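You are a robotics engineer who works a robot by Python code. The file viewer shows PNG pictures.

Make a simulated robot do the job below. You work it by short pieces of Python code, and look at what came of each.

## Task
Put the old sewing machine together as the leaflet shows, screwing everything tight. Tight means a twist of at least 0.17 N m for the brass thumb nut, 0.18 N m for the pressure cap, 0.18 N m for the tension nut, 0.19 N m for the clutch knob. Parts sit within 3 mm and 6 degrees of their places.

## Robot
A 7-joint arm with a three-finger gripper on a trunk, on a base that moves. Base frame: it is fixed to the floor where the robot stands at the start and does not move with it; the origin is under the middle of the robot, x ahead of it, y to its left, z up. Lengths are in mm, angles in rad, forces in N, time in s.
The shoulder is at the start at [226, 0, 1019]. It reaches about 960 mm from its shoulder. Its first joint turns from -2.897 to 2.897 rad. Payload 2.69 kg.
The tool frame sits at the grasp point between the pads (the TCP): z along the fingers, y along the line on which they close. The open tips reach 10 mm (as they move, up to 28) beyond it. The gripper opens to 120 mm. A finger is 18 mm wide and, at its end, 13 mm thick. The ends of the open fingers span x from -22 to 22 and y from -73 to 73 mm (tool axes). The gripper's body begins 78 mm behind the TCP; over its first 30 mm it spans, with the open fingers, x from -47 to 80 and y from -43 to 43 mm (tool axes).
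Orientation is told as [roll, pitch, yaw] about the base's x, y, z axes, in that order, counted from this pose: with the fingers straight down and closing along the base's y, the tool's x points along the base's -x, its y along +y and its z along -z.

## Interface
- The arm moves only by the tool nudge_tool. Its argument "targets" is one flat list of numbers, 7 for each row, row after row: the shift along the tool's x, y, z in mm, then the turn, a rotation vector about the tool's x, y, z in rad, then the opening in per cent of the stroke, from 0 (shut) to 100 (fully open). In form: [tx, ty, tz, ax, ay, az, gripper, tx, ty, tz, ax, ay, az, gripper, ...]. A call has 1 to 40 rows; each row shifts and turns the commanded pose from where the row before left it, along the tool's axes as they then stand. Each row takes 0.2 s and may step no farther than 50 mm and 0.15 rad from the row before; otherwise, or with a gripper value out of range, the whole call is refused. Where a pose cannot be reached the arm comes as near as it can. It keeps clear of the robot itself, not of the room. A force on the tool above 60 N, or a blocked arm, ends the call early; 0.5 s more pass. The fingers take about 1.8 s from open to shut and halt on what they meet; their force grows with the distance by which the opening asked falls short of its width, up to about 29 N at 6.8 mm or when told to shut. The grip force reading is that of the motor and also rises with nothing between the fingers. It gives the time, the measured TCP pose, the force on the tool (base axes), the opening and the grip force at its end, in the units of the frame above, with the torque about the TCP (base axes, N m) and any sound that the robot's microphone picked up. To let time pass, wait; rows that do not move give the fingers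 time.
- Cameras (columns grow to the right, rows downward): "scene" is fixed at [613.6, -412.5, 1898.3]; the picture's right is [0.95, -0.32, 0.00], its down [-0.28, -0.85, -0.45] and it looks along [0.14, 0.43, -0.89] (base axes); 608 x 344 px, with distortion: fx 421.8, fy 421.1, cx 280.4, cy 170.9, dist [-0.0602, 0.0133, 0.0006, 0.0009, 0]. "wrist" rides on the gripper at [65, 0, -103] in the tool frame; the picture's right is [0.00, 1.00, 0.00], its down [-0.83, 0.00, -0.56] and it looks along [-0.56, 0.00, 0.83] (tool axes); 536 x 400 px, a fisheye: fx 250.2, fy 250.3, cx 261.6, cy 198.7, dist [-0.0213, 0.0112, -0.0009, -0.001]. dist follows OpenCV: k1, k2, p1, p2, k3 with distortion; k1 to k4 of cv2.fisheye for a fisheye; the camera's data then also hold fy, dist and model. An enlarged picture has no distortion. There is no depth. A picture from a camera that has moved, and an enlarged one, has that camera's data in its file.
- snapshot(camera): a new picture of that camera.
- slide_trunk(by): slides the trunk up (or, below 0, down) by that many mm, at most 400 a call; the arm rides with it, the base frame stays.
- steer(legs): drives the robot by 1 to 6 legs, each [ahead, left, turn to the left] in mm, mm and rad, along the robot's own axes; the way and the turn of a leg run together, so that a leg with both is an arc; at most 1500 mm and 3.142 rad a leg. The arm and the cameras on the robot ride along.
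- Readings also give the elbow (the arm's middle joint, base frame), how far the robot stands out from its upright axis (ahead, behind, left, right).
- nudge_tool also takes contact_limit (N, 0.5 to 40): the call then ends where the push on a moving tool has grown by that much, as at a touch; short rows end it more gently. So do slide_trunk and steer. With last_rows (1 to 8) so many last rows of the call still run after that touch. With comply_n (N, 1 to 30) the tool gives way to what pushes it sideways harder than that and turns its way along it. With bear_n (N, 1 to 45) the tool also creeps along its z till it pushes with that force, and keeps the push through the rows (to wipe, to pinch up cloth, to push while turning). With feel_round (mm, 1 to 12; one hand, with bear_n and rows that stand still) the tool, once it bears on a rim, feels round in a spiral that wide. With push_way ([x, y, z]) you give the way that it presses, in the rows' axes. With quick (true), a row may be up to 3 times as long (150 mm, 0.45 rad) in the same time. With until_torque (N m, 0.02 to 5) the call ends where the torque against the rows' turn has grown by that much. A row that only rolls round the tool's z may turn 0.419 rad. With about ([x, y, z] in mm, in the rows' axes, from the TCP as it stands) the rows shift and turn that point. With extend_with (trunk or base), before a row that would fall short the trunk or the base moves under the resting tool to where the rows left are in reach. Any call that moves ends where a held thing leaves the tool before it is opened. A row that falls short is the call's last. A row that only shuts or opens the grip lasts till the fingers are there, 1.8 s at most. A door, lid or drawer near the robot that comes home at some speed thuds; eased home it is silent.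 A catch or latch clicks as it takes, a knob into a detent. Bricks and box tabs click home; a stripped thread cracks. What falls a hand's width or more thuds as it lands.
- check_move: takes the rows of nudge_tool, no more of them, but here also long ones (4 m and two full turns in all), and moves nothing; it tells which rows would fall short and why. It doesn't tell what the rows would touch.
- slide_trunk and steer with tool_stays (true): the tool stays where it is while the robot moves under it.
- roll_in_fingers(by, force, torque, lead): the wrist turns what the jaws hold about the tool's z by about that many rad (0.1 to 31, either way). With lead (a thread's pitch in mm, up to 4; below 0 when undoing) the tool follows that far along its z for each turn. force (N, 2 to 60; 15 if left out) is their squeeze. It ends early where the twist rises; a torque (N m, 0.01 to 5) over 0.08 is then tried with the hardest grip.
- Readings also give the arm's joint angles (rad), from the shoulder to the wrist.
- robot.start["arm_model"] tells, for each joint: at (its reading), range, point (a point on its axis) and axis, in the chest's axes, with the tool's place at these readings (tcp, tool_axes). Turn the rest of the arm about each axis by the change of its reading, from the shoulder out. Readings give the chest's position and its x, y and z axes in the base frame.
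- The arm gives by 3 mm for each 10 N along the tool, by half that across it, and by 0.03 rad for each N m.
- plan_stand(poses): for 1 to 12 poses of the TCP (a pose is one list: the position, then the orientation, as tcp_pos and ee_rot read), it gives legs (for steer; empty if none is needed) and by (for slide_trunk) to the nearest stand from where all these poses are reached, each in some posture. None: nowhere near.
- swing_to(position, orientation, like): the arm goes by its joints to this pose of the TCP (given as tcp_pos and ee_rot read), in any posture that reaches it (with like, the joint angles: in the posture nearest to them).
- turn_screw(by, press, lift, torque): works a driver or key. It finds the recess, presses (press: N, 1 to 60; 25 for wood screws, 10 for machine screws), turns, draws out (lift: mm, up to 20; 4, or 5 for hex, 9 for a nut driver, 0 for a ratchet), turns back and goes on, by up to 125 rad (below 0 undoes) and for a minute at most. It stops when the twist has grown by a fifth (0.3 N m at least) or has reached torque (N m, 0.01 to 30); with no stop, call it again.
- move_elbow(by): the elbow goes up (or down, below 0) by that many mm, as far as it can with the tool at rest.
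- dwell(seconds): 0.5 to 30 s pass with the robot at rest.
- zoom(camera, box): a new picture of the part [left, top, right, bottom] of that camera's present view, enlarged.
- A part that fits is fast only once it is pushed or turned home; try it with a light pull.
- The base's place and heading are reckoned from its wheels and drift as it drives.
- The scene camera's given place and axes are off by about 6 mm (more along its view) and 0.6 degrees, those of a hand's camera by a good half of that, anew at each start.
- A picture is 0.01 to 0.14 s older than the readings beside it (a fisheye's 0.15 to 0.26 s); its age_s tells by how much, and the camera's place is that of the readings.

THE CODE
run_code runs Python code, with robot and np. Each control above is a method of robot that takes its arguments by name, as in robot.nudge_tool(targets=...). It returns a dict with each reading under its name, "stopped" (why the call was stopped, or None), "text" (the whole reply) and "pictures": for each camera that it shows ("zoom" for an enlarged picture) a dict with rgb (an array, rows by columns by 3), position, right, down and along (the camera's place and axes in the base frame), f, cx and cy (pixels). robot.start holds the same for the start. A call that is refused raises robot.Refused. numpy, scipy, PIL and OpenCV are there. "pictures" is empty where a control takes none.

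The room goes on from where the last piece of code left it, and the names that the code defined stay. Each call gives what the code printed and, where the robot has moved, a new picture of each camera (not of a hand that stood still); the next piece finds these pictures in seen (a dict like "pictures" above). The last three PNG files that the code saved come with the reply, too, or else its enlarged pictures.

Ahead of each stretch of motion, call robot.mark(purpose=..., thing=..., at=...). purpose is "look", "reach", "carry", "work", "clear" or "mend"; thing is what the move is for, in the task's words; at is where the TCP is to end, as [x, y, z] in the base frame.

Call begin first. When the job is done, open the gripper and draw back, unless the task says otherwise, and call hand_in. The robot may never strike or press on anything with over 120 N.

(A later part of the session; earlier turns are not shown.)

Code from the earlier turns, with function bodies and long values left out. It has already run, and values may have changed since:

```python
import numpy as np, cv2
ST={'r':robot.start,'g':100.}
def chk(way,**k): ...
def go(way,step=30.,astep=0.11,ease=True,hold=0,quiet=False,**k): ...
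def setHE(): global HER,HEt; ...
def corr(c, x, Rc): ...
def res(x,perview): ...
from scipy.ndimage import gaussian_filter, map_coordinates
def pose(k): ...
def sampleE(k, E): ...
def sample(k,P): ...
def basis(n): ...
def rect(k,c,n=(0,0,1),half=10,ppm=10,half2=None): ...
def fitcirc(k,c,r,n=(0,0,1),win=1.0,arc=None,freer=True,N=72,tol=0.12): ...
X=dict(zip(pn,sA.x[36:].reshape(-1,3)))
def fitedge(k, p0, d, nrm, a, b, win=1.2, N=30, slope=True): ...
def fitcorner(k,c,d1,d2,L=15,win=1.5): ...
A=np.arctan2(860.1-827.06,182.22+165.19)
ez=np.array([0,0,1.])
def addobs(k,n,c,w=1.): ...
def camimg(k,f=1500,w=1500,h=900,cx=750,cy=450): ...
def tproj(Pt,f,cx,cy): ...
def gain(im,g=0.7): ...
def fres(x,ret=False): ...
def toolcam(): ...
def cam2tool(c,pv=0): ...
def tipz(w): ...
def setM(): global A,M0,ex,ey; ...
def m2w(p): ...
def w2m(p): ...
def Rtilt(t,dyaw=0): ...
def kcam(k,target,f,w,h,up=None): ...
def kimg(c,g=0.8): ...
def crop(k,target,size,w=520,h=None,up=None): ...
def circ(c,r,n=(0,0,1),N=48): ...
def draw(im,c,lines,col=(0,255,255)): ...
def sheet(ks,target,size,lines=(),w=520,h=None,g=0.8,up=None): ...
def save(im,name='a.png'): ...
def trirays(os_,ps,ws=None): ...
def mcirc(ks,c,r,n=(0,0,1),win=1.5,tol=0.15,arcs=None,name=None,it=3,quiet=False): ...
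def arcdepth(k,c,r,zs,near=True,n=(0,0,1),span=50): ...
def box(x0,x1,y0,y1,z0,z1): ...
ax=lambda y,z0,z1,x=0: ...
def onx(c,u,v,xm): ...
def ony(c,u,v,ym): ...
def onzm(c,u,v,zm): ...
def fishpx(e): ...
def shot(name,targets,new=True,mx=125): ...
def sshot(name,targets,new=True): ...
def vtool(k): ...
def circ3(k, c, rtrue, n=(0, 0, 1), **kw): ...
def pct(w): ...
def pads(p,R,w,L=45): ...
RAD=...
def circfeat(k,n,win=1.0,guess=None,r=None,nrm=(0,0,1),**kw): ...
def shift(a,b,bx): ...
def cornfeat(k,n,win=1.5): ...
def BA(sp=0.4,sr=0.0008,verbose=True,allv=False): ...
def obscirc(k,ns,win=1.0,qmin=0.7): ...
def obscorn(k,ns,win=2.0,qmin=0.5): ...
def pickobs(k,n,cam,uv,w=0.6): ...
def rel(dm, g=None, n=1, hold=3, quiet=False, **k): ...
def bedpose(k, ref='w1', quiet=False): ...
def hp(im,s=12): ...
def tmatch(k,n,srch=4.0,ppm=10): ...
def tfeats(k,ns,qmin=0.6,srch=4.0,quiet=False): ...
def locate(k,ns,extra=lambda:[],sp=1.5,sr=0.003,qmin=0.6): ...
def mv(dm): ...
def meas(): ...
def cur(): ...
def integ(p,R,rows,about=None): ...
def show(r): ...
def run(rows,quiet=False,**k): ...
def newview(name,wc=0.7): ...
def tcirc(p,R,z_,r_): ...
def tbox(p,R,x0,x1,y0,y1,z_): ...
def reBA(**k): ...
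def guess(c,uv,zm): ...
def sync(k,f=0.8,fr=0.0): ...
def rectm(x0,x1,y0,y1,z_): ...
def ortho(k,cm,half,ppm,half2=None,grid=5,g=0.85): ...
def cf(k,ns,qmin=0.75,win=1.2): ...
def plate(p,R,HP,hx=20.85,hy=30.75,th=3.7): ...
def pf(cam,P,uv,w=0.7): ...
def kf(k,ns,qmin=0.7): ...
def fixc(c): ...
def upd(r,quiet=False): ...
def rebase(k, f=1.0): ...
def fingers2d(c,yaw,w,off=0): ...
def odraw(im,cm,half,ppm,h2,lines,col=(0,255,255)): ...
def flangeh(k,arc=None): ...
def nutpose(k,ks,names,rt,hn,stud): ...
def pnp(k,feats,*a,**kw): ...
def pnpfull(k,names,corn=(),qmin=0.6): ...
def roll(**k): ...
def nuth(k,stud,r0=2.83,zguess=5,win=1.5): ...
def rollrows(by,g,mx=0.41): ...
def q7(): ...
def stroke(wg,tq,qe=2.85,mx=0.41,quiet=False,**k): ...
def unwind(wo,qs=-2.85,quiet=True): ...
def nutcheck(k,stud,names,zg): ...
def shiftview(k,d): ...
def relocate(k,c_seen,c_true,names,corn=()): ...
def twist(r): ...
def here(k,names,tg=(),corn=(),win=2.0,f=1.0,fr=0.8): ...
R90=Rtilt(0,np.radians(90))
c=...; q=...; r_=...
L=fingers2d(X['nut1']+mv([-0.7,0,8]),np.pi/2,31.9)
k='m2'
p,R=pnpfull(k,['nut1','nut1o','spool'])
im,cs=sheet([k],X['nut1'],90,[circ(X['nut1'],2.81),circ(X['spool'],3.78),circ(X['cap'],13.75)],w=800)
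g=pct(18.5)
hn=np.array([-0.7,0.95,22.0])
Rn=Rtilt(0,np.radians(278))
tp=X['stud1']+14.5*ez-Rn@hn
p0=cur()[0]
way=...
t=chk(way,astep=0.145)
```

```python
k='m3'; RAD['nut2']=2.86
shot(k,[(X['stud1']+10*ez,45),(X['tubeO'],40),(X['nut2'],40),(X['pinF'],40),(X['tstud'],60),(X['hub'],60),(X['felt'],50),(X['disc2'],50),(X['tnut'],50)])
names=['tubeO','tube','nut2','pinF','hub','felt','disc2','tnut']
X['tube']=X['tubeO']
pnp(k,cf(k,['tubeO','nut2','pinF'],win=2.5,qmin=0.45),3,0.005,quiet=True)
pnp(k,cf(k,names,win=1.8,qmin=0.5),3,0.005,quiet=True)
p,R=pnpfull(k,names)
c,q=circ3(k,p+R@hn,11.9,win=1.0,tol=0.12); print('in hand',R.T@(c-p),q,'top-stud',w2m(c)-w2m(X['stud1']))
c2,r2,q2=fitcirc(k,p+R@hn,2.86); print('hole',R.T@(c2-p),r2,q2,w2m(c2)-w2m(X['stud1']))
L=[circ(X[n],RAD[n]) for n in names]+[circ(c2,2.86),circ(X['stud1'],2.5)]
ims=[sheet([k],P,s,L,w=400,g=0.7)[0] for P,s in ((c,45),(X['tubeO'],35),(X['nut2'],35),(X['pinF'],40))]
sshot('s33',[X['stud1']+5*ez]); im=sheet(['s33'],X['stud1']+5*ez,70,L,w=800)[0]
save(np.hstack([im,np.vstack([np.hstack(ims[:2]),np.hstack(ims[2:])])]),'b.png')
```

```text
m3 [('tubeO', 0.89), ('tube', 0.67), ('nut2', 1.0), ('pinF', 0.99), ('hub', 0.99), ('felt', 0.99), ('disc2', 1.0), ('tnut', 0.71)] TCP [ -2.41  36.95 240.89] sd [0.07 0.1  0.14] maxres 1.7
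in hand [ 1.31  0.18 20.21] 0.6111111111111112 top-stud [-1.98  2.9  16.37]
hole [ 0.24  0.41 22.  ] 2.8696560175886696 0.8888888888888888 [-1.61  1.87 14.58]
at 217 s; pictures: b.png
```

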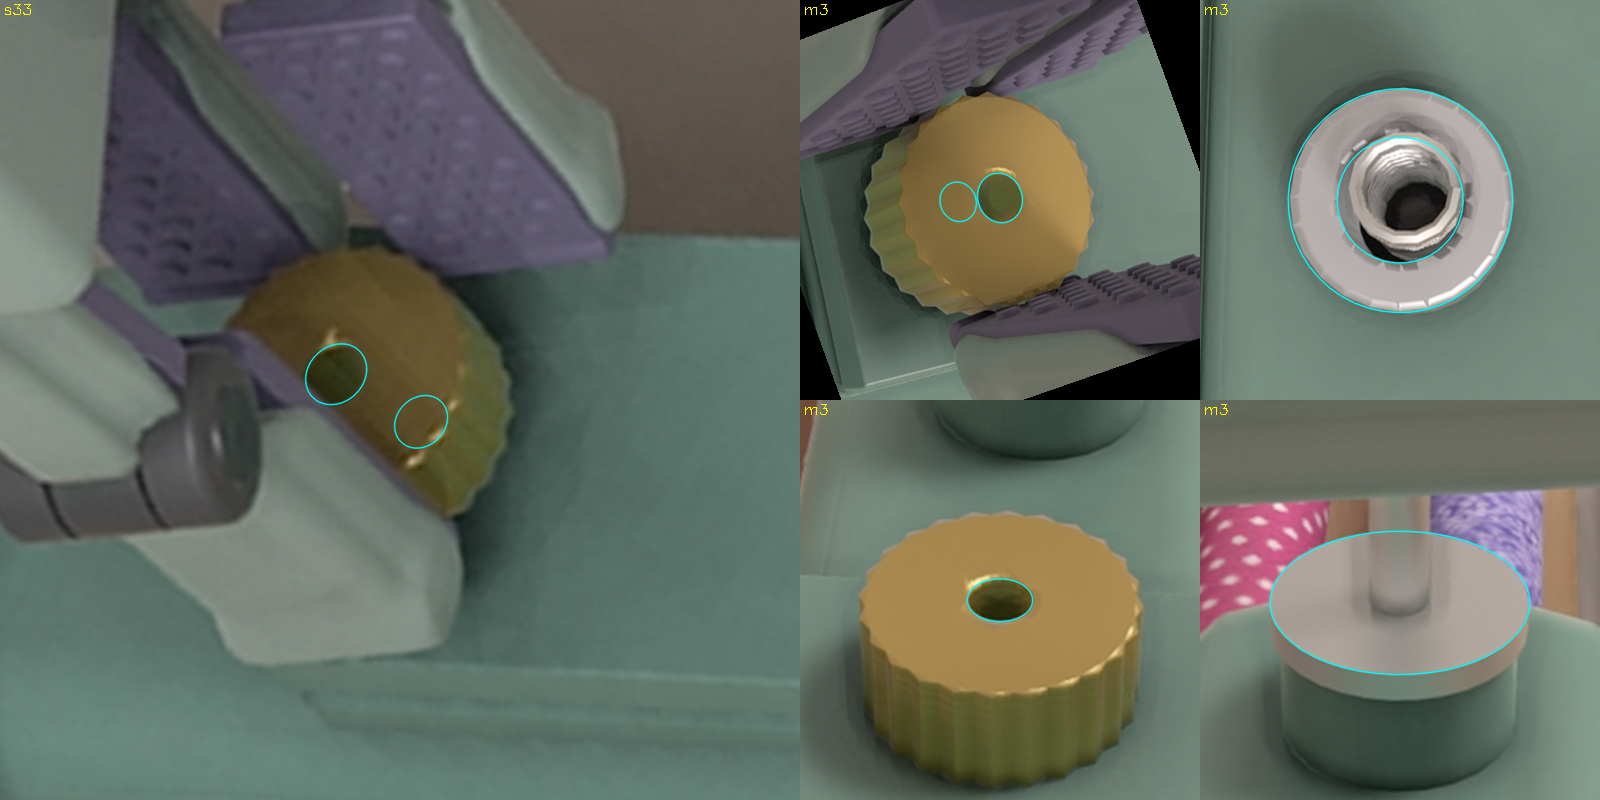

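```python
sync('m3',1,1); hn=np.array([0.24,0.41,22.0]); print(cur()[1][:,2])
tp=X['stud1']+11.3*ez-Rn@hn
r=go([(tp,Rn,g,3)],hold=3,quiet=True)
k='m4'; names=['tubeO','nut2','pinF','hub','felt','disc2']
shot(k,[(X['stud1']+10*ez,45),(X['tubeO'],40),(X['nut2'],40),(X['pinF'],40),(X['hub'],60),(X['felt'],50),(X['disc2'],50)])
pnp(k,cf(k,names,win=1.8,qmin=0.5),3,0.005,quiet=True); p,R=pnpfull(k,names)
c2,r2,q2=fitcirc(k,p+R@hn,2.86); e=w2m(c2)-w2m(X['stud1']); print('hole',R.T@(c2-p),r2,q2,e,R[:,2])
```

```text
sync [-0.84  1.09  0.08] [-4.1  4.3 -3.5]
[-0. -0. -1.]
m4 [('tubeO', 0.86), ('nut2', 1.0), ('pinF', 0.99), ('hub', 0.96), ('felt', 0.97), ('disc2', 0.96)] TCP [ -0.67  35.26 238.07] sd [0.08 0.1  0.14] maxres 1.6
hole [ 0.24  0.41 22.  ] 2.86914119360286 0.8888888888888888 [ 0.38  0.28 11.76] [ 0.01  0.   -1.  ]
at 218 s; pictures: scene, wrist, 850_zoom.png, 851_zoom.png, 852_zoom.png
```

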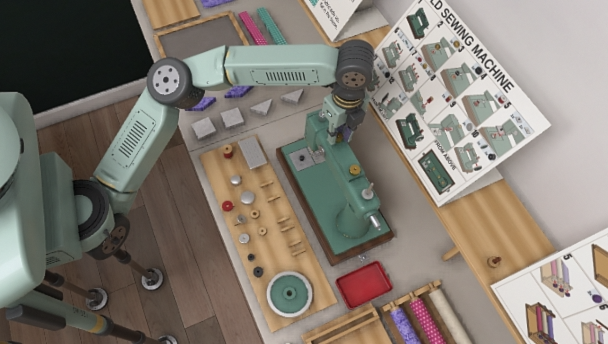

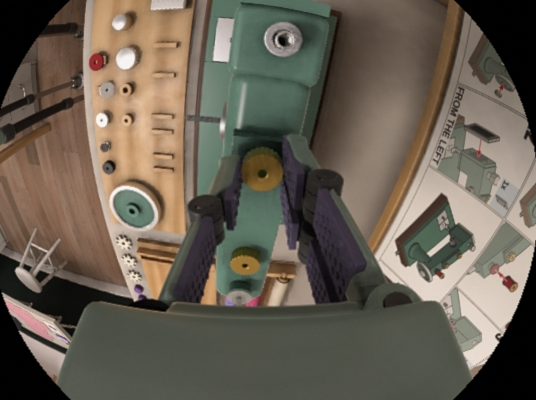

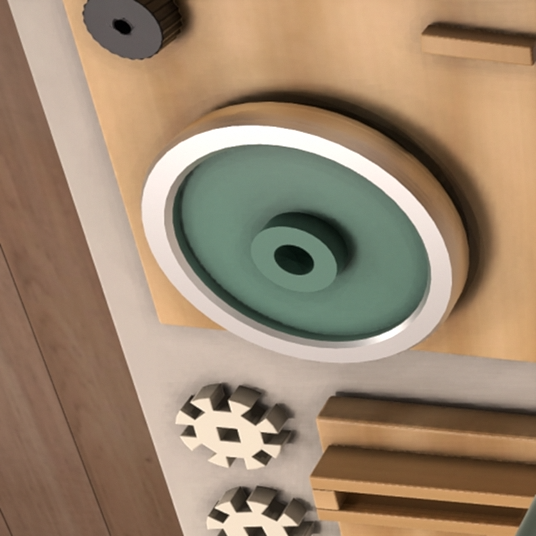

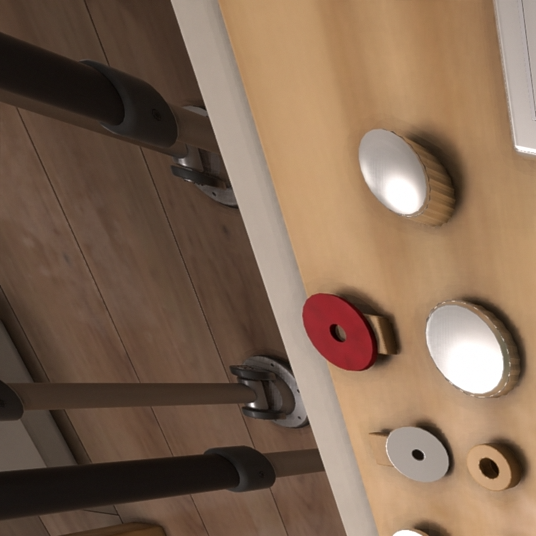

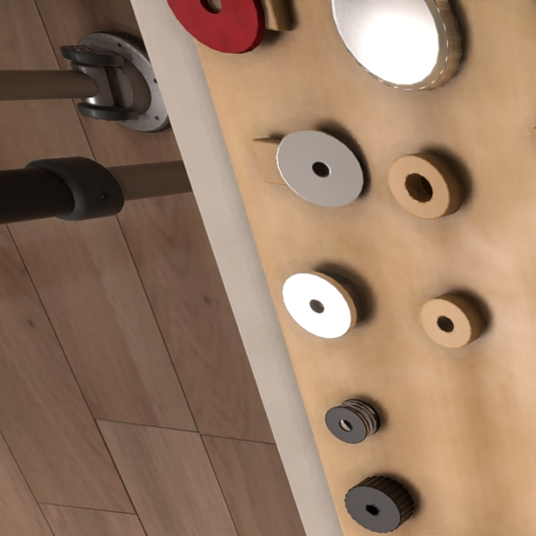

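```python
sync('m4',1,0.5)
r=rel([-0.35,-0.25,-6.0],n=3,hold=3,contact_limit=4)
def nutview(k,stud,names,extra=()):
    shot(k,[(stud+5*ez,45)]+[(X[n],max(40,3*RAD[n])) for n in names])
    pnp(k,cf(k,names,win=2.2,qmin=0.5),3,0.005,quiet=True); p,R=pnpfull(k,names)
    c2,r2,q2=fitcirc(k,p+R@hn,2.86,win=1.5); e=w2m(c2)-w2m(stud); print('hole in hand',R.T@(c2-p),round(r2,2),round(q2,2),'top-stud',e,R[:,2]); return c2
nutview('m5',X['stud1'],names)
```

```text
sync [0.22 0.26 0.46] [ 1.3 -6.9  5.1]
t 219.8 cmd m [ -1.   35.  232.1] read-cmd [-0.7 -0.9  1. ] [ 1. -0.  3.] F [-0.5, 0.2, 2.0] T [0.0, 0.02, 0.0] w 23.9 gf 17.3 stop None
  q [-0.71, 2.098, 1.58, 1.15, 1.08, 1.766, -2.295] elbow [589.2, 176.3, 1199.9] chest z 1019.1
  | mean force: [-0.74, 0.48, 2.08]
m5 [('tubeO', 0.88), ('nut2', 1.0), ('pinF', 0.88), ('hub', 1.0), ('felt', 0.97), ('disc2', 0.99)] TCP [ -1.18  34.83 233.51] sd [0.07 0.1  0.14] maxres 1.8
hole in hand [ 0.37  0.4  22.  ] 2.87 0.88 top-stud [-0.19 -0.03  7.2 ] [ 0.01  0.   -1.  ]
at 220 s; pictures: scene, wrist, 860_zoom.png, 861_zoom.png, 862_zoom.png
```

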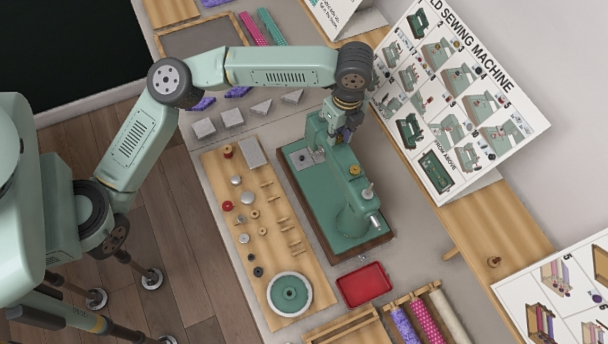

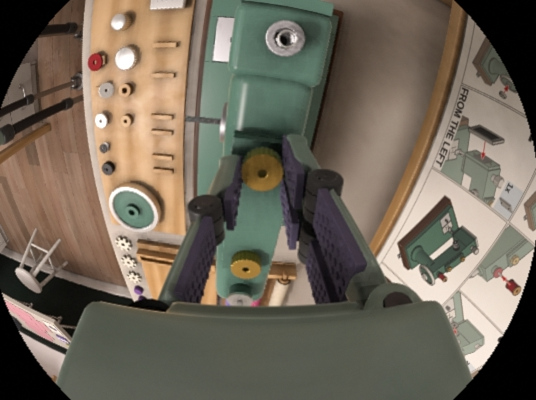

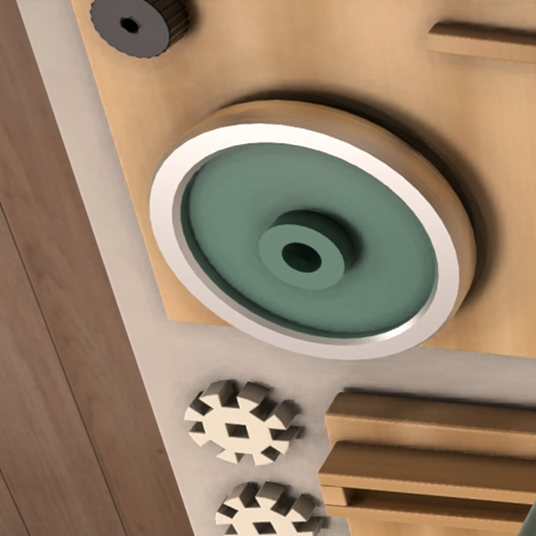

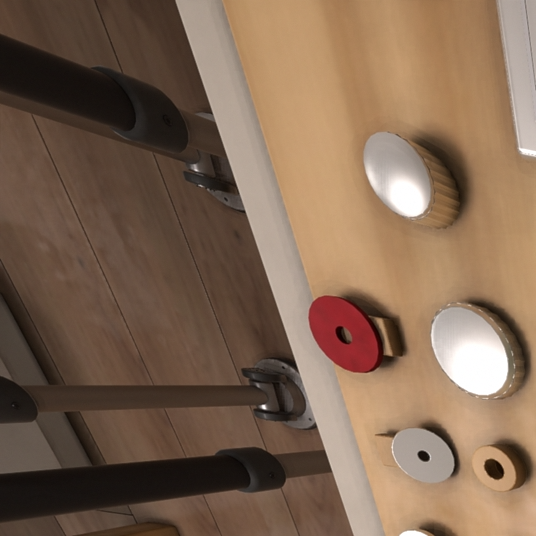

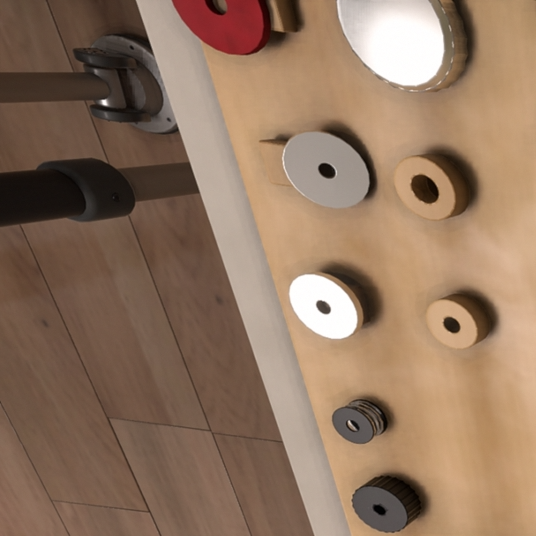

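```python
robot.mark(purpose='work',thing='second brass thumb nut',at=[float(v) for v in cur()[0]-3*ez])
r=run(rollrows(2.8-q7(),g)+[[0,0,0,0,0,0,g]]*2,bear_n=4,until_torque=0.12)
names=['tubeO','nut2','pinF','pinT']
nutview('m6',X['stud1'],names); save(sheet(['m6'],X['stud1']+5*ez,45,w=600)[0],'a.png')
```

```text
t 223.2 cmd m [ -0.6  33.  233.3] read-cmd [0. 0. 0.] [0. 0. 0.] F [0.7, -0.2, 3.1] T [0.02, 0.0, 0.0] w 23.9 gf 16.3 stop None
  q [-0.674, 1.868, 1.236, 1.152, 1.419, 1.983, 2.723] elbow [615.0, 188.2, 1135.3] chest z 1019.1
  | mean force: [0.95, -0.27, 3.48]
m6 [('tubeO', 0.88), ('nut2', 0.99), ('pinF', 0.97), ('pinT', 0.97)] TCP [ -0.61  34.78 232.85] sd [0.1  0.14 0.17] maxres 1.2
hole in hand [ 0.3   0.38 22.  ] 2.85 0.97 top-stud [-0.26 -0.12  6.54] [ 0. -0. -1.]
at 223 s; pictures: scene, wrist, a.png
```

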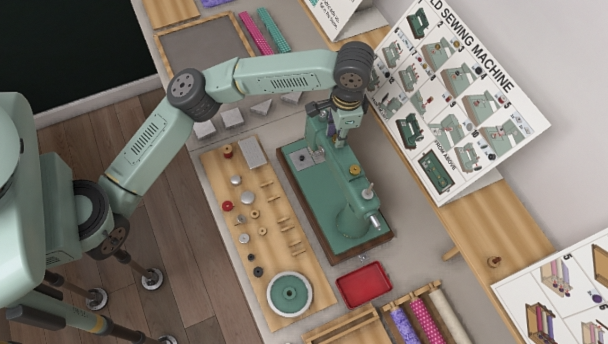

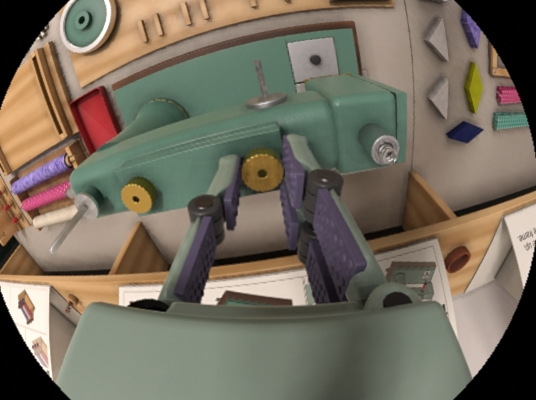

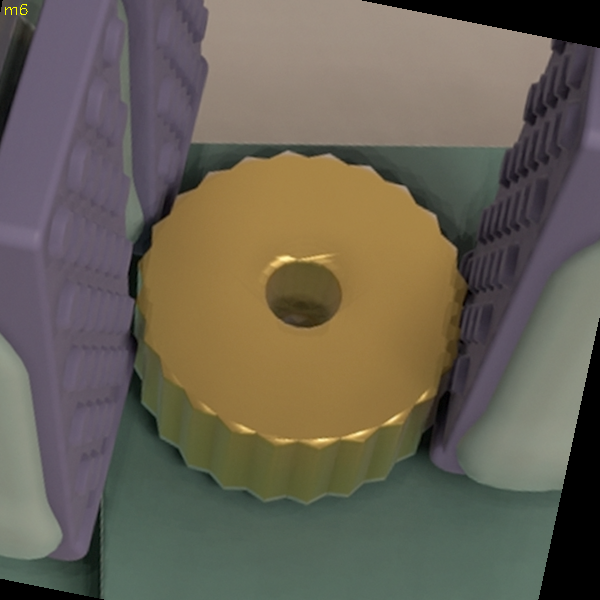

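```python
sync('m6',1,0.5)
def rundown(wo,wg,tq=0.12,n=5,dz=0.0):
    for i in range(n):
        go_=pct(wo); rows=[[0,0,0,0,0,0,go_]]+rollrows(-2.85-q7(),go_)
        if dz: rows+=[[0,0,dz,0,0,0,go_]]
        r=run(rows,True)
        r=stroke(wg,tq,quiet=True); print(r['time_s'],'q7',q7(),'w',r['gripper_width'],'gf',r['grasp_force'],'F',r['force'],'tw %.2f'%twist(r),r['stopped'],[l for l in r['text'].split('\n') if 'hear' in l or 'sound' in l])
        if r['stopped']: break
    return r
r=rundown(33,20,n=2)
```

```text
sync [-0.05  1.81 -0.44] [ 1.8  4.5 11.2]
230.6 q7 2.777 w 24.1 gf 11.1 F [-2.3, -0.3, -0.2] tw 0.03 None []
238.0 q7 2.782 w 23.9 gf 11.5 F [-1.7, -0.8, 0.0] tw 0.01 None []
at 238 s; pictures: scene, wrist
```

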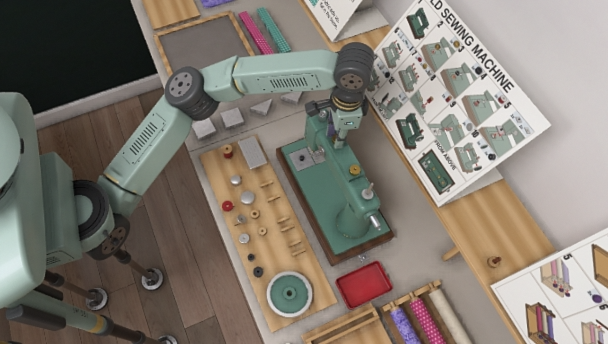

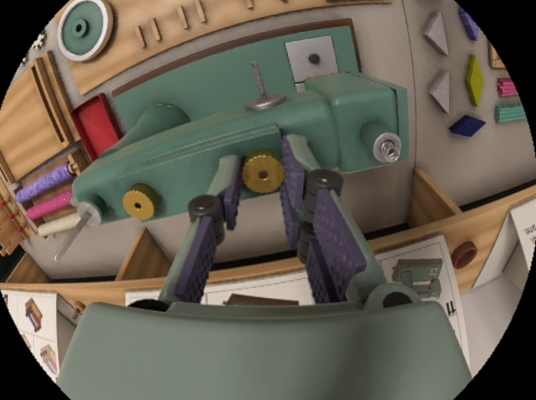

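```python
r=rundown(33,20,n=1,dz=1.6)
if not r['stopped']: r=rundown(33,20,n=2)
names=['tubeO','nut2','pinF','pinT']
k='m7'; shot(k,[(X['stud1']+5*ez,45)]+[(X[n],max(40,3*RAD[n])) for n in names])
c,r_,q=fitcirc(k,X['stud1']+3.9*ez,2.86,win=2.5); print(w2m(c),r_,q)
relocate(k,c,X['stud1']+3.9*ez,names); nuth(k,X['stud1'],zguess=3.9)
save(sheet([k],X['stud1']+3*ez,45,w=600)[0],'b.png')
```

```text
245.3 q7 2.777 w 23.6 gf 10.8 F [-0.5, 0.5, 0.6] tw 0.02 None []
252.3 q7 0.93 w 24.2 gf 11.8 F [1.1, 2.5, -0.7] tw -0.04 stopped in row 12: the torque grew by the amount asked; the commanded pose is now the measured one []
[  0.12  34.23 208.21] 2.8708225074702676 1.0
m7 [('tubeO', 0.89), ('nut2', 0.9), ('pinF', 0.0), ('pinT', 0.0)] TCP [ -0.22  34.55 228.96] sd [0.08 0.12 0.3 ] maxres 0.5
m7 hole r 2.86 q 1.00 top - stud [-0.16  0.    3.49]
at 252 s; pictures: scene, wrist, b.png
```

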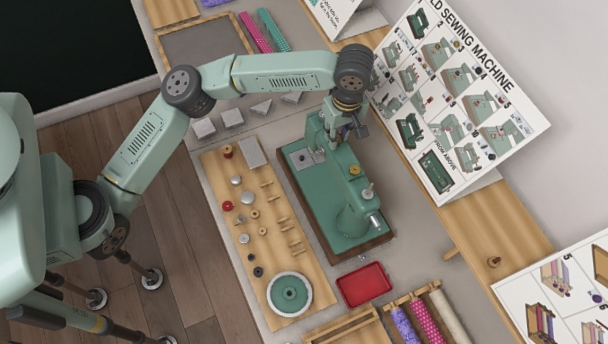

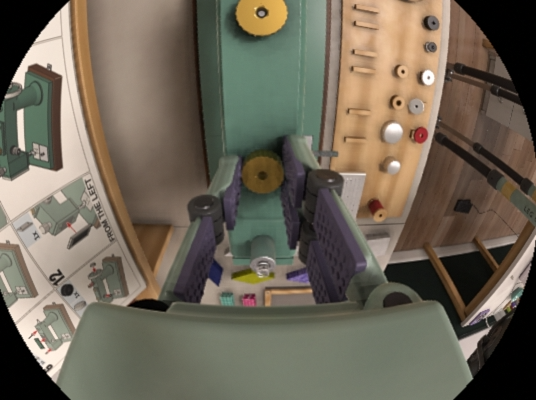

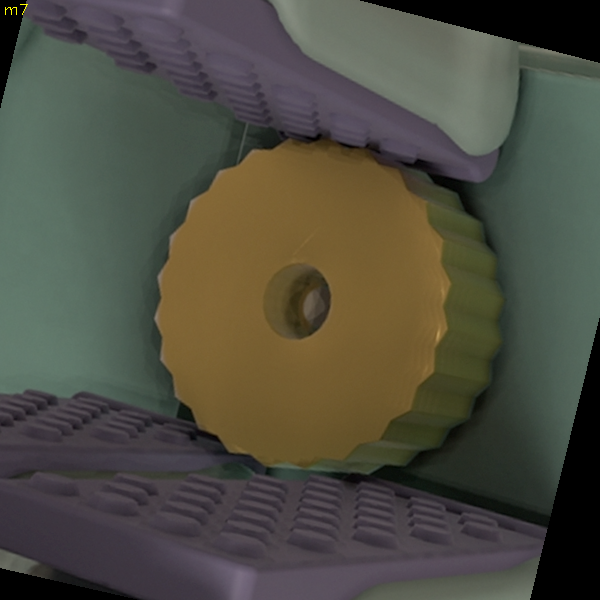

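```python
def tighten(wg,target=0.27,first=0.10,step=0.045,n=8,safe=0.4):
    g=pct(wg); rows=[[0,0,0,0,0,0,g]]+rollrows(first,g,0.05)
    for i in range(n):
        r=run(rows+[[0,0,0,0,0,0,g]],quiet=True,until_torque=safe); t=twist(r)
        print(r['time_s'],'q7',q7(),'twist %.2f'%t,'F',r['force'],'w',r['gripper_width'],r['grasp_force'],r['stopped'],[l for l in r['text'].split('\n') if 'hear' in l or 'sound' in l or 'crack' in l])
        if t>=target or r['stopped'] or q7()>2.93: break
        rows=rollrows(step if t>0.12 else 2*step,g,0.05)
    return r
sync('m7',1,0.3)
r=tighten(14)
```

```text
sync [-0.8   0.91 -0.19] [ 0.9  0.8 -2.4]
253.5 q7 1.028 twist 0.15 F [1.9, 1.2, -0.2] w 24.2 26.9 None []
253.9 q7 1.066 twist 0.16 F [1.8, 2.4, -0.7] w 23.6 27.3 None []
254.5 q7 1.115 twist 0.17 F [1.4, 1.6, -0.3] w 23.6 26.9 None []
255.1 q7 1.157 twist 0.15 F [2.0, 2.1, -0.2] w 23.6 27.4 None []
255.6 q7 1.201 twist 0.14 F [1.8, 3.1, 0.3] w 23.6 26.8 None []
256.1 q7 1.248 twist 0.16 F [1.6, 1.5, -0.2] w 24.1 27.4 None []
256.8 q7 1.292 twist 0.17 F [1.5, 3.8, 0.7] w 24.1 26.8 None []
257.4 q7 1.335 twist 0.14 F [1.3, 2.1, 0.0] w 24.1 26.8 None []
at 257 s; pictures: scene, wrist
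```

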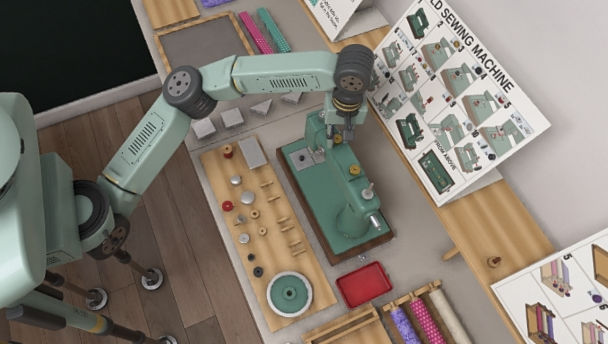

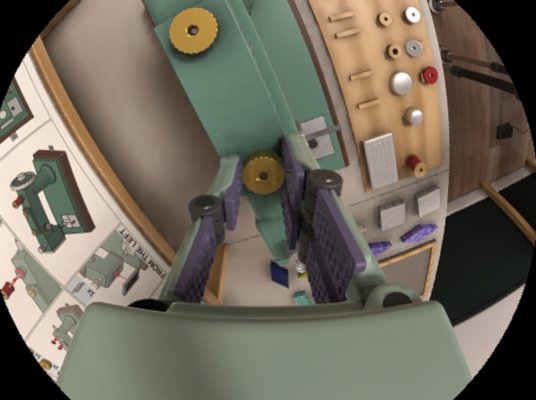

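```python
k='m8'; names=['nut2','hub','felt','disc2','spool','tnut']; shot(k,[(X['stud1']+5*ez,45)]+[(X[n],max(40,3*RAD[n])) for n in names])
c,r_,q=fitcirc(k,X['stud1']+3.9*ez,2.86,win=2.5); print(w2m(c),r_,q)
def unwrap(k,c,r0=10.5,r1=13.5,n=(0,0,1)):
    e1,e2,n=basis(n); th=np.radians(np.arange(0,360,0.25)); rr=np.arange(r0,r1,0.04)
    return gain(sample(k,c+(np.cos(th)[None,:,None]*e1+np.sin(th)[None,:,None]*e2)*rr[:,None,None]),0.7)
c7=fitcirc('m7',X['stud1']+3.5*ez,2.86,win=1.5)[0]
ims=[np.ascontiguousarray(gain(rect(kk,cc,(0,0,1),17,20),0.7)) for kk,cc in (('m7',c7),(k,c))]
u=np.vstack([unwrap('m7',c7),unwrap(k,c)])[:,:1360]
save(np.vstack([np.hstack(ims),u.astype(np.uint8)]),'a.png')
```

```text
[ -0.68  35.79 208.21] 2.8635571120073697 0.9861111111111112
Traceback (most recent call last):
  File "code131", line 9, in <module>
    save(np.vstack([np.hstack(ims),u.astype(np.uint8)]),'a.png')
         ~~~~~~~~~^^^^^^^^^^^^^^^^^^^^^^^^^^^^^^^^^^^^^
ValueError: all the input array dimensions except for the concatenation axis must match exactly, but along dimension 1, the array at index 0 has size 1362 and the array at index 1 has size 1360
at 257 s; pictures: 916_zoom.png, 917_zoom.png, 918_zoom.png
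```

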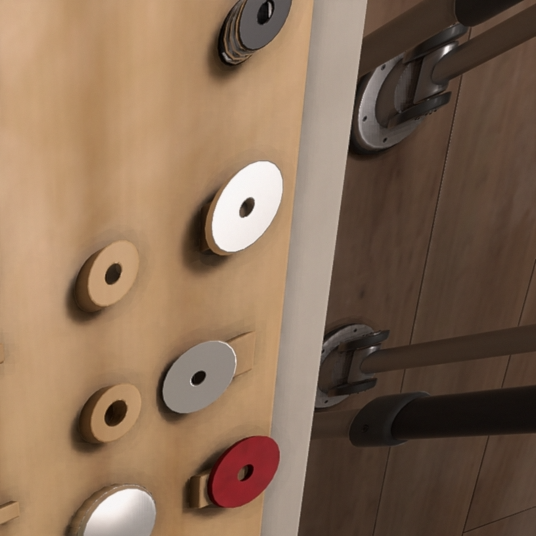

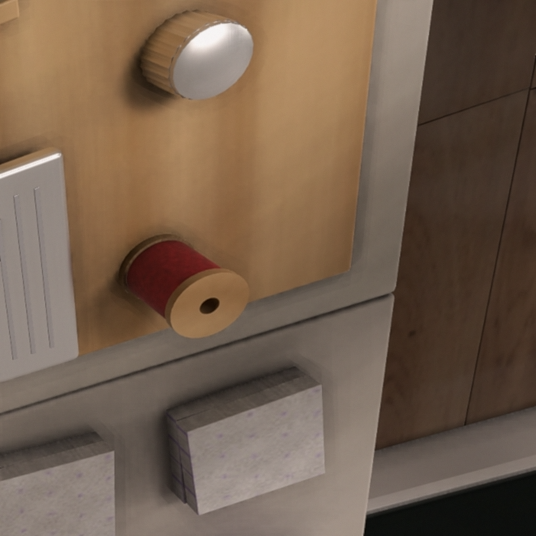

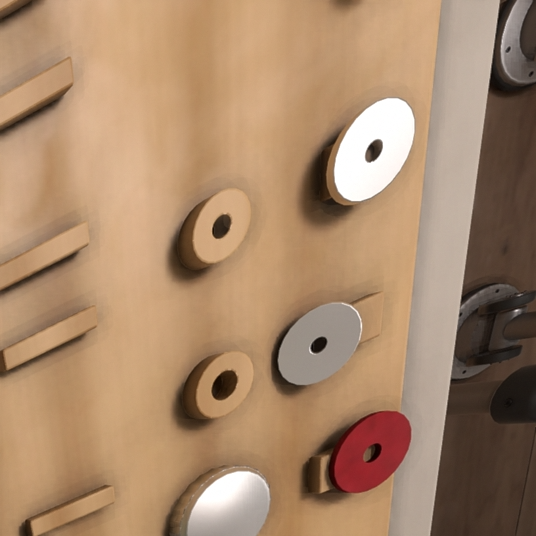

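```python
relocate(k,c,X['stud1']+3.9*ez,names); c=fitcirc(k,X['stud1']+3.9*ez,2.86,win=1.5)[0]
ims=[np.ascontiguousarray(gain(rect(kk,cc,(0,0,1),17,20),0.7)) for kk,cc in (('m7',c7),(k,c))]
u=np.vstack([unwrap('m7',c7),unwrap(k,c)])[:,:1362]
save(np.vstack([np.hstack(ims),u.astype(np.uint8)]),'a.png')
for kk,cc in (('m7',c7),(k,c)):
    p,R=vtool(kk); print(kk,'nut top in tool',R.T@(cc-p),'TCP',w2m(p))
```

```text
m8 [('nut2', 0.97), ('hub', 0.0), ('felt', 0.42), ('disc2', 0.42), ('spool', 0.49), ('tnut', 0.0)] TCP [  1.19  34.31 230.08] sd [0.63 0.37 1.99] maxres 0.0
m7 nut top in tool [-0.61  0.55 21.15] TCP [ -0.22  34.55 228.96]
m8 nut top in tool [-1.41  0.94 21.87] TCP [  1.19  34.31 230.08]
at 257 s; pictures: a.png
```

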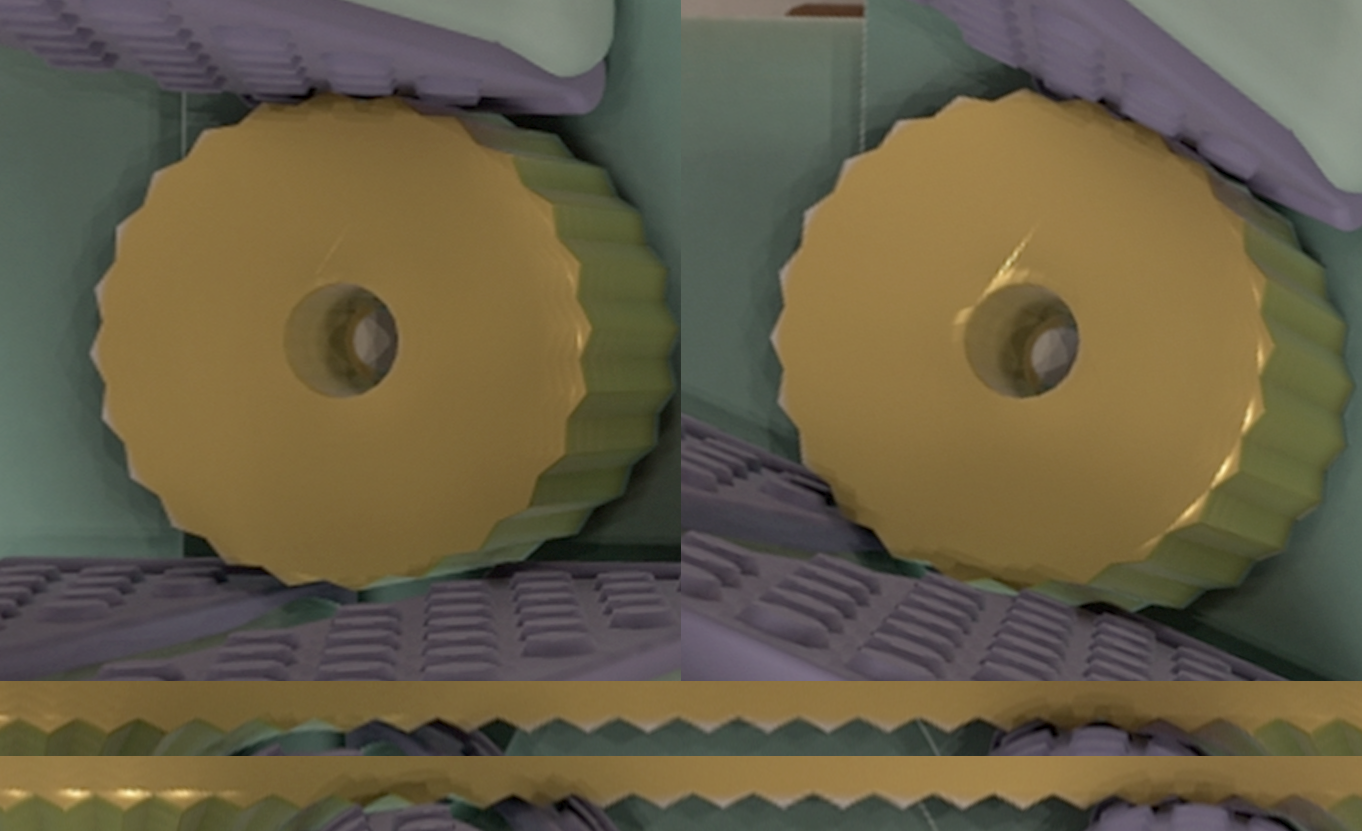

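```python
def enh(k,c,half=12,ppm=25,s1=2,s2=25,gn=14):
    im=rect(k,c,(0,0,1),half,ppm).astype(float).mean(2); d=gaussian_filter(im,s1)-gaussian_filter(im,s2/3); return np.clip(128+gn*d,0,255).astype(np.uint8)
c6=fitcirc('m6',X['stud1']+6.5*ez,2.86,win=1.5)[0]
save(np.hstack([enh('m7',c7),enh('m8',c),enh('m6',c6)]),'b.png')
```

```text
at 257 s; pictures: b.png
```

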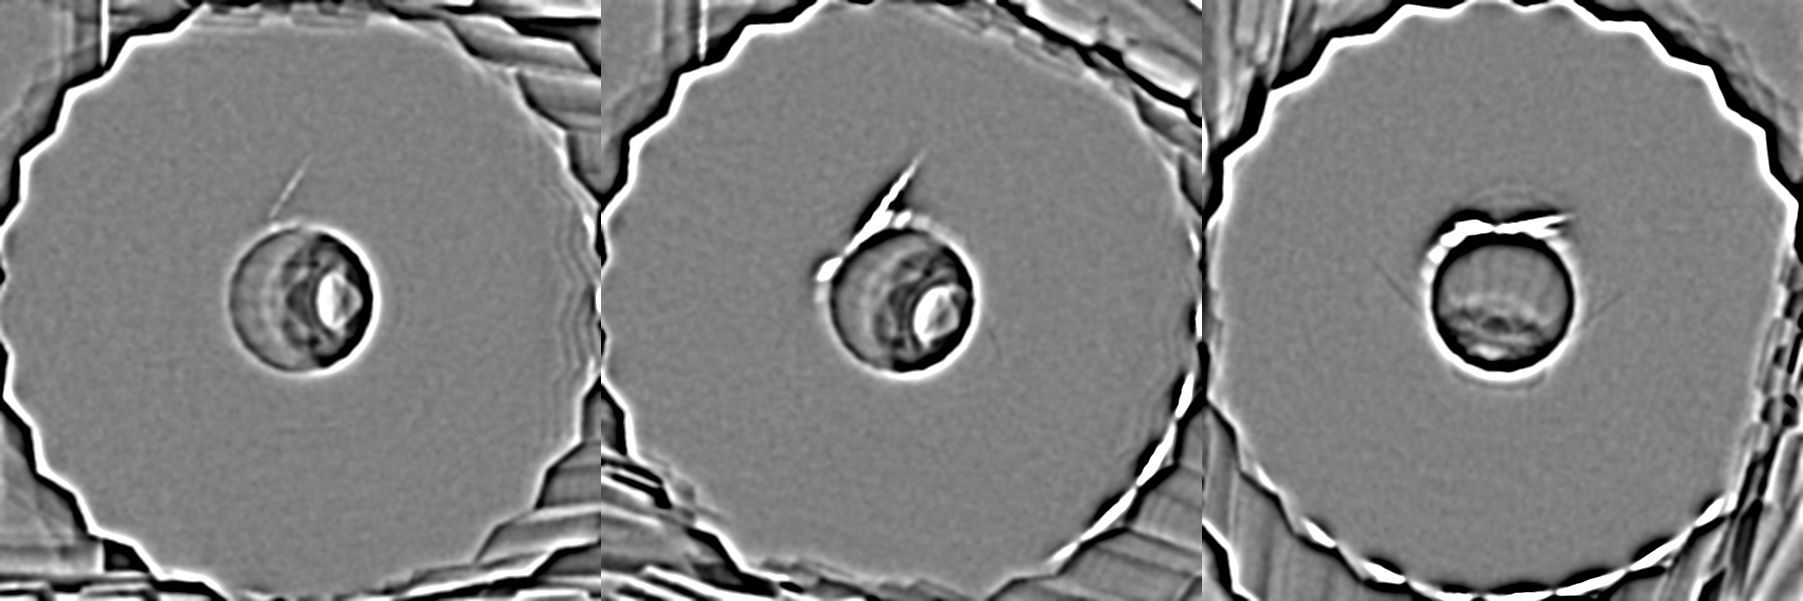

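```python
r=run([[0,0,0,0,0,0,0]],quiet=True); print(r['time_s'],r['gripper_width'],r['grasp_force'],twist(r))
r=run(rollrows(0.2,0,0.1),quiet=True); print(r['time_s'],q7(),r['gripper_width'],r['grasp_force'],twist(r),r['force'])
k='m9'; shot(k,[(X['stud1']+5*ez,45)]+[(X[n],max(40,3*RAD[n])) for n in ['nut2','disc2','felt']])
c9=fitcirc(k,X['stud1']+3.9*ez,2.86,win=2.5)[0]
save(np.hstack([enh('m8',c,14,22),enh(k,c9,14,22)]),'a.png')
```

```text
257.7 24.1 26.9 0.15986243096767838
258.5 1.545 24.1 27.5 0.1896665977221029 [-2.0, 0.4, -0.4]
at 258 s; pictures: scene, wrist, a.png
```

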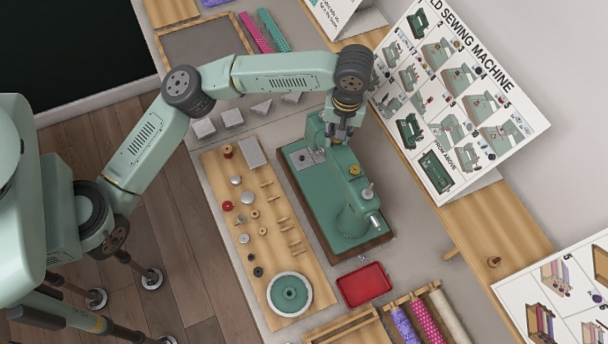

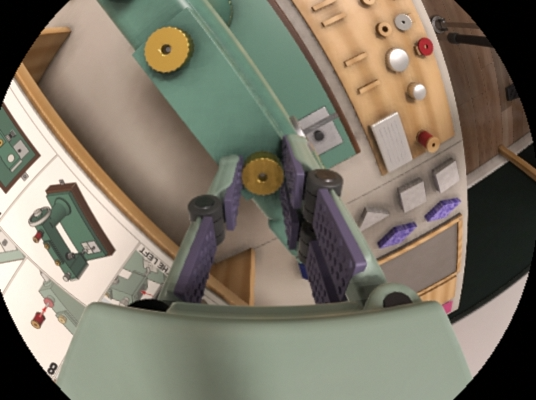

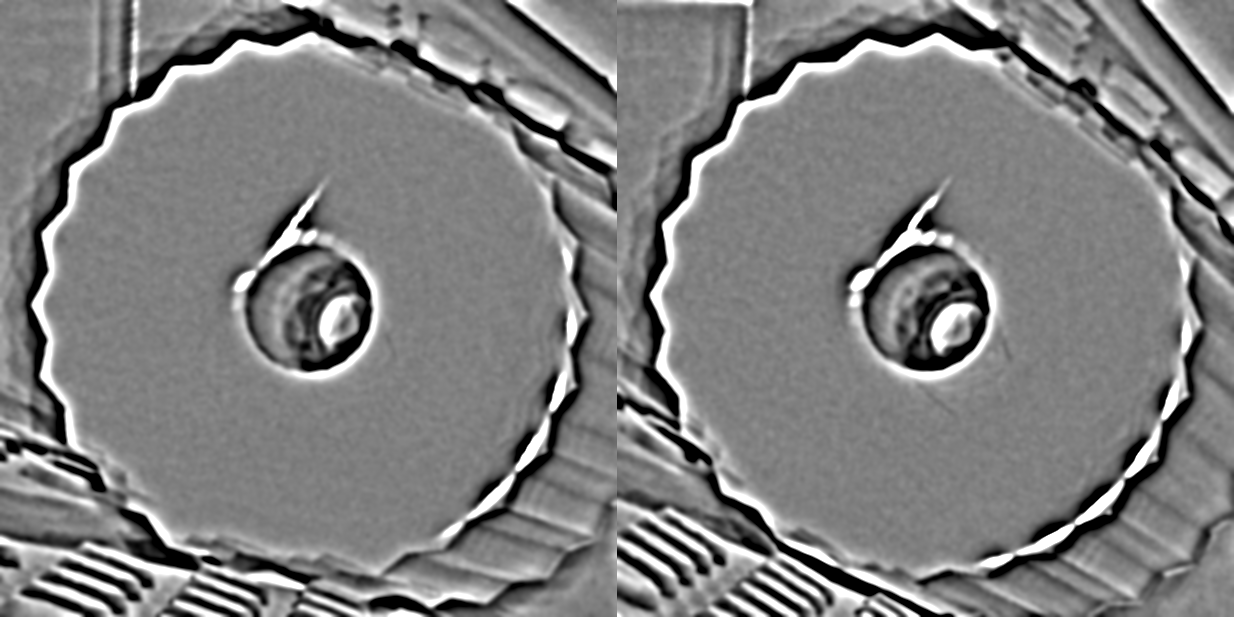

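```python
r=run([[-1.5,0,0,0,0,0.03,0],[0,0,0,0,0,0.05,0]],quiet=True); R=cur()[1]; print(r['time_s'],q7(),r['gripper_width'],r['grasp_force'],'tw %.2f'%twist(r),R.T@r['force'],R.T@r['torque'])
for i in range(4):
    if twist(r)>0.25: break
    r=run([[0,0,0,0,0,0.06,0]],quiet=True); R=cur()[1]; print(r['time_s'],q7(),r['gripper_width'],r['grasp_force'],'tw %.2f'%twist(r),R.T@r['force'],R.T@r['torque'])
k='m10'; shot(k,[(X['stud1']+5*ez,45)]+[(X[n],max(40,3*RAD[n])) for n in ['nut2','disc2','felt']])
c10=fitcirc(k,X['stud1']+3.9*ez,2.86,win=2.5)[0]
save(np.hstack([enh('m9',c9,14,22),enh(k,c10,14,22)]),'b.png')
```

```text
259.2 1.621 24.1 28.0 tw 0.22 [ 2.9   3.82 -1.22] [-0.1   0.05 -0.22]
259.6 1.679 24.1 28.2 tw 0.28 [3.21 1.8  0.28] [-0.07  0.06 -0.28]
at 260 s; pictures: scene, wrist, b.png
```

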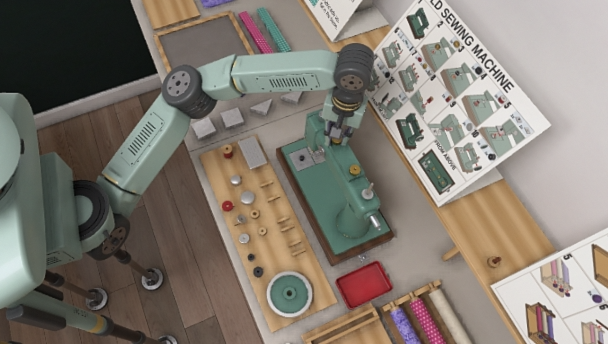

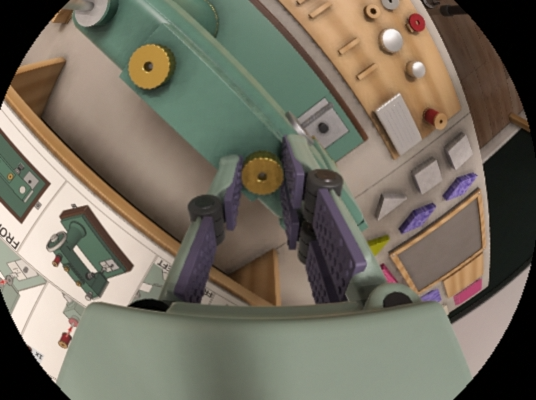

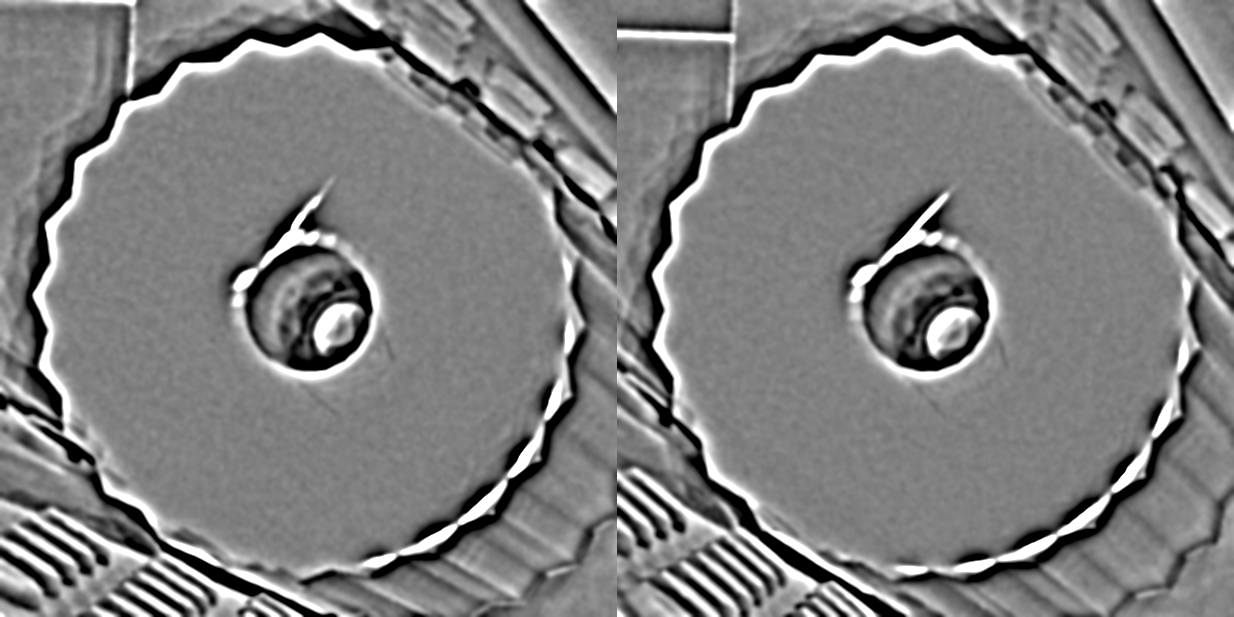

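```python
X['nut1']=X['stud1']+3.8*ez; X.pop('nut1o',None); RAD['nut1']=2.86
c,r_=mcirc(['m1','m2','p1'],X['cap'],13.75,win=1.0,tol=0.2); 
L=[circ(c,r_),circ(c-1.0*ez,15),circ(m2w([*w2m(c)[:2],-54]),15)]
im,cs=sheet(['m1','m2','p1'],c-8*ez,50,L,w=560,g=0.9); save(im,'a.png')
```

```text
None m [-239.19  148.12  -34.18] r 13.73 [('m1', np.float64(13.74), np.float64(0.86), np.float64(0.07)), ('m2', np.float64(13.64), np.float64(0.93), np.float64(0.08)), ('p1', np.float64(13.82), np.float64(0.99), np.float64(0.01))]
at 260 s; pictures: a.png
```

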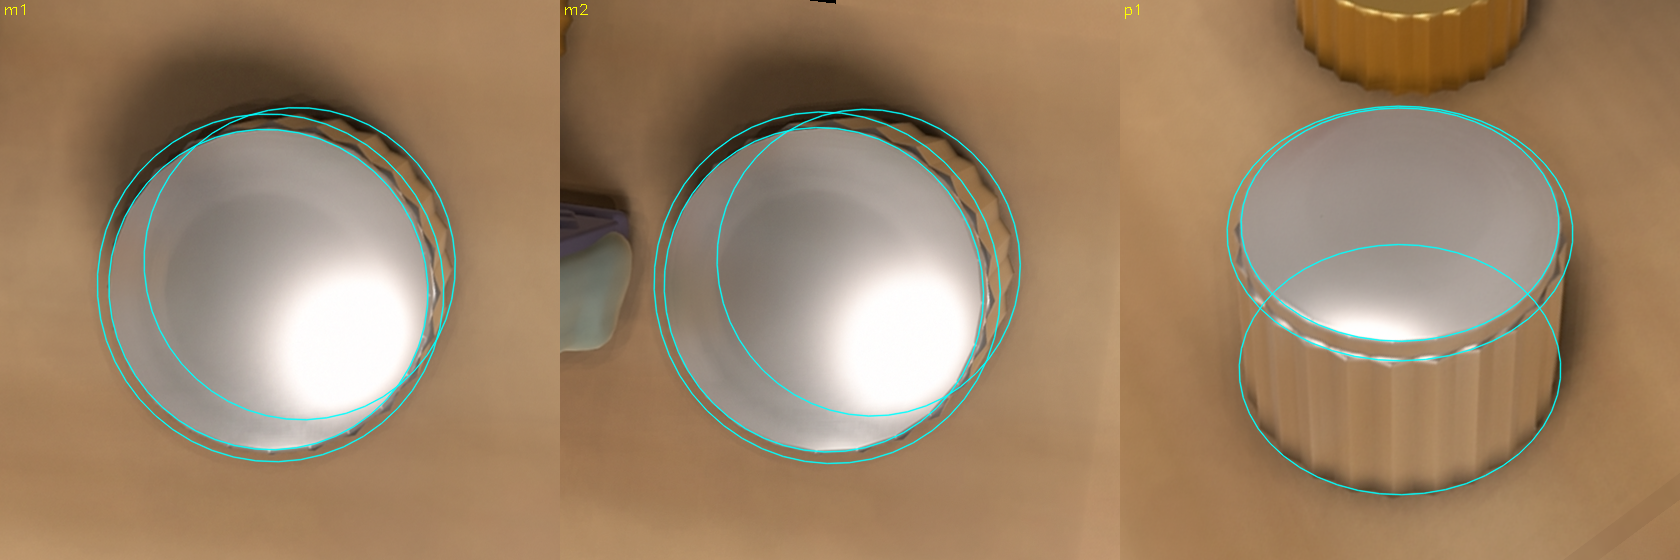

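```python
X['cap']=c; RAD['cap']=13.73
g=pct(42); p0=cur()[0]; Rp=Rtilt(0,np.radians(165))
print('yaw now',np.degrees(np.arctan2(-cur()[1][1,0],-cur()[1][0,0])-A))
hov=X['cap']+(15+32)*ez
way=[(p0+mv([0,0,32]),None,g,18),(m2w([-125,75,245]),Rtilt(0,np.radians(95)),g,42),(hov+mv([0,0,40]),Rp,g,42),(hov,Rp,g,25)]
t=chk(way,astep=0.145)
if 'every row' in t:
    robot.mark(purpose='clear',thing='second brass thumb nut',at=[float(v) for v in p0+32*ez])
    r=run([[0,0,0,0,0,0,pct(34)]],quiet=True)
    robot.mark(purpose='reach',thing='pressure cap',at=[float(v) for v in X['cap']+15*ez])
    r=go(way,astep=0.145,hold=3)
    k='e1'; names=['cap','spool','felt','disc2','tnut']
    shot(k,[(X[n],max(40,3.3*RAD[n])) for n in names]+[(X['knob'],55),(X['disc1'],45),(m2w([-160,215,-34]),110)])
    c,r_,q=fitcirc(k,X['cap'],13.73,win=3.5,tol=0.2); print(w2m(c),r_,q)
    relocate(k,c,X['cap'],names); sync(k,1,0.8)
    save(sheet([k],X['cap'],110,[circ(X[n],RAD[n]) for n in names],w=700)[0],'b.png')
```

```text
yaw now 46.278149436818154
every row is in reach
t 264.7 cmd m [-239.2  148.1   12.8] read-cmd [-0.4 -0.8 -0.7] [-6. -1. -4.] F [0.9, -0.7, -0.1] T [-0.03, 0.03, 0.03] w 41.6 gf 0.1 stop None
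  q [-1.538, 1.812, 1.531, 2.288, 1.36, 1.44, -0.569] elbow [376.2, 347.3, 1107.3] chest z 1017.9
  | mean force: [-0.01, 0.09, -0.15]
[-240.05  148.82  -34.18] 13.871047549105597 0.8611111111111112
e1 [('cap', 0.96), ('spool', 1.0), ('felt', 0.53), ('disc2', 0.97), ('tnut', 0.68)] TCP [-238.87  147.53   11.96] sd [0.11 0.12 0.15] maxres 1.4
sync [ 0.32 -0.59 -0.86] [-7.2 -1.5 -5.5]
at 265 s; pictures: scene, wrist, b.png
```

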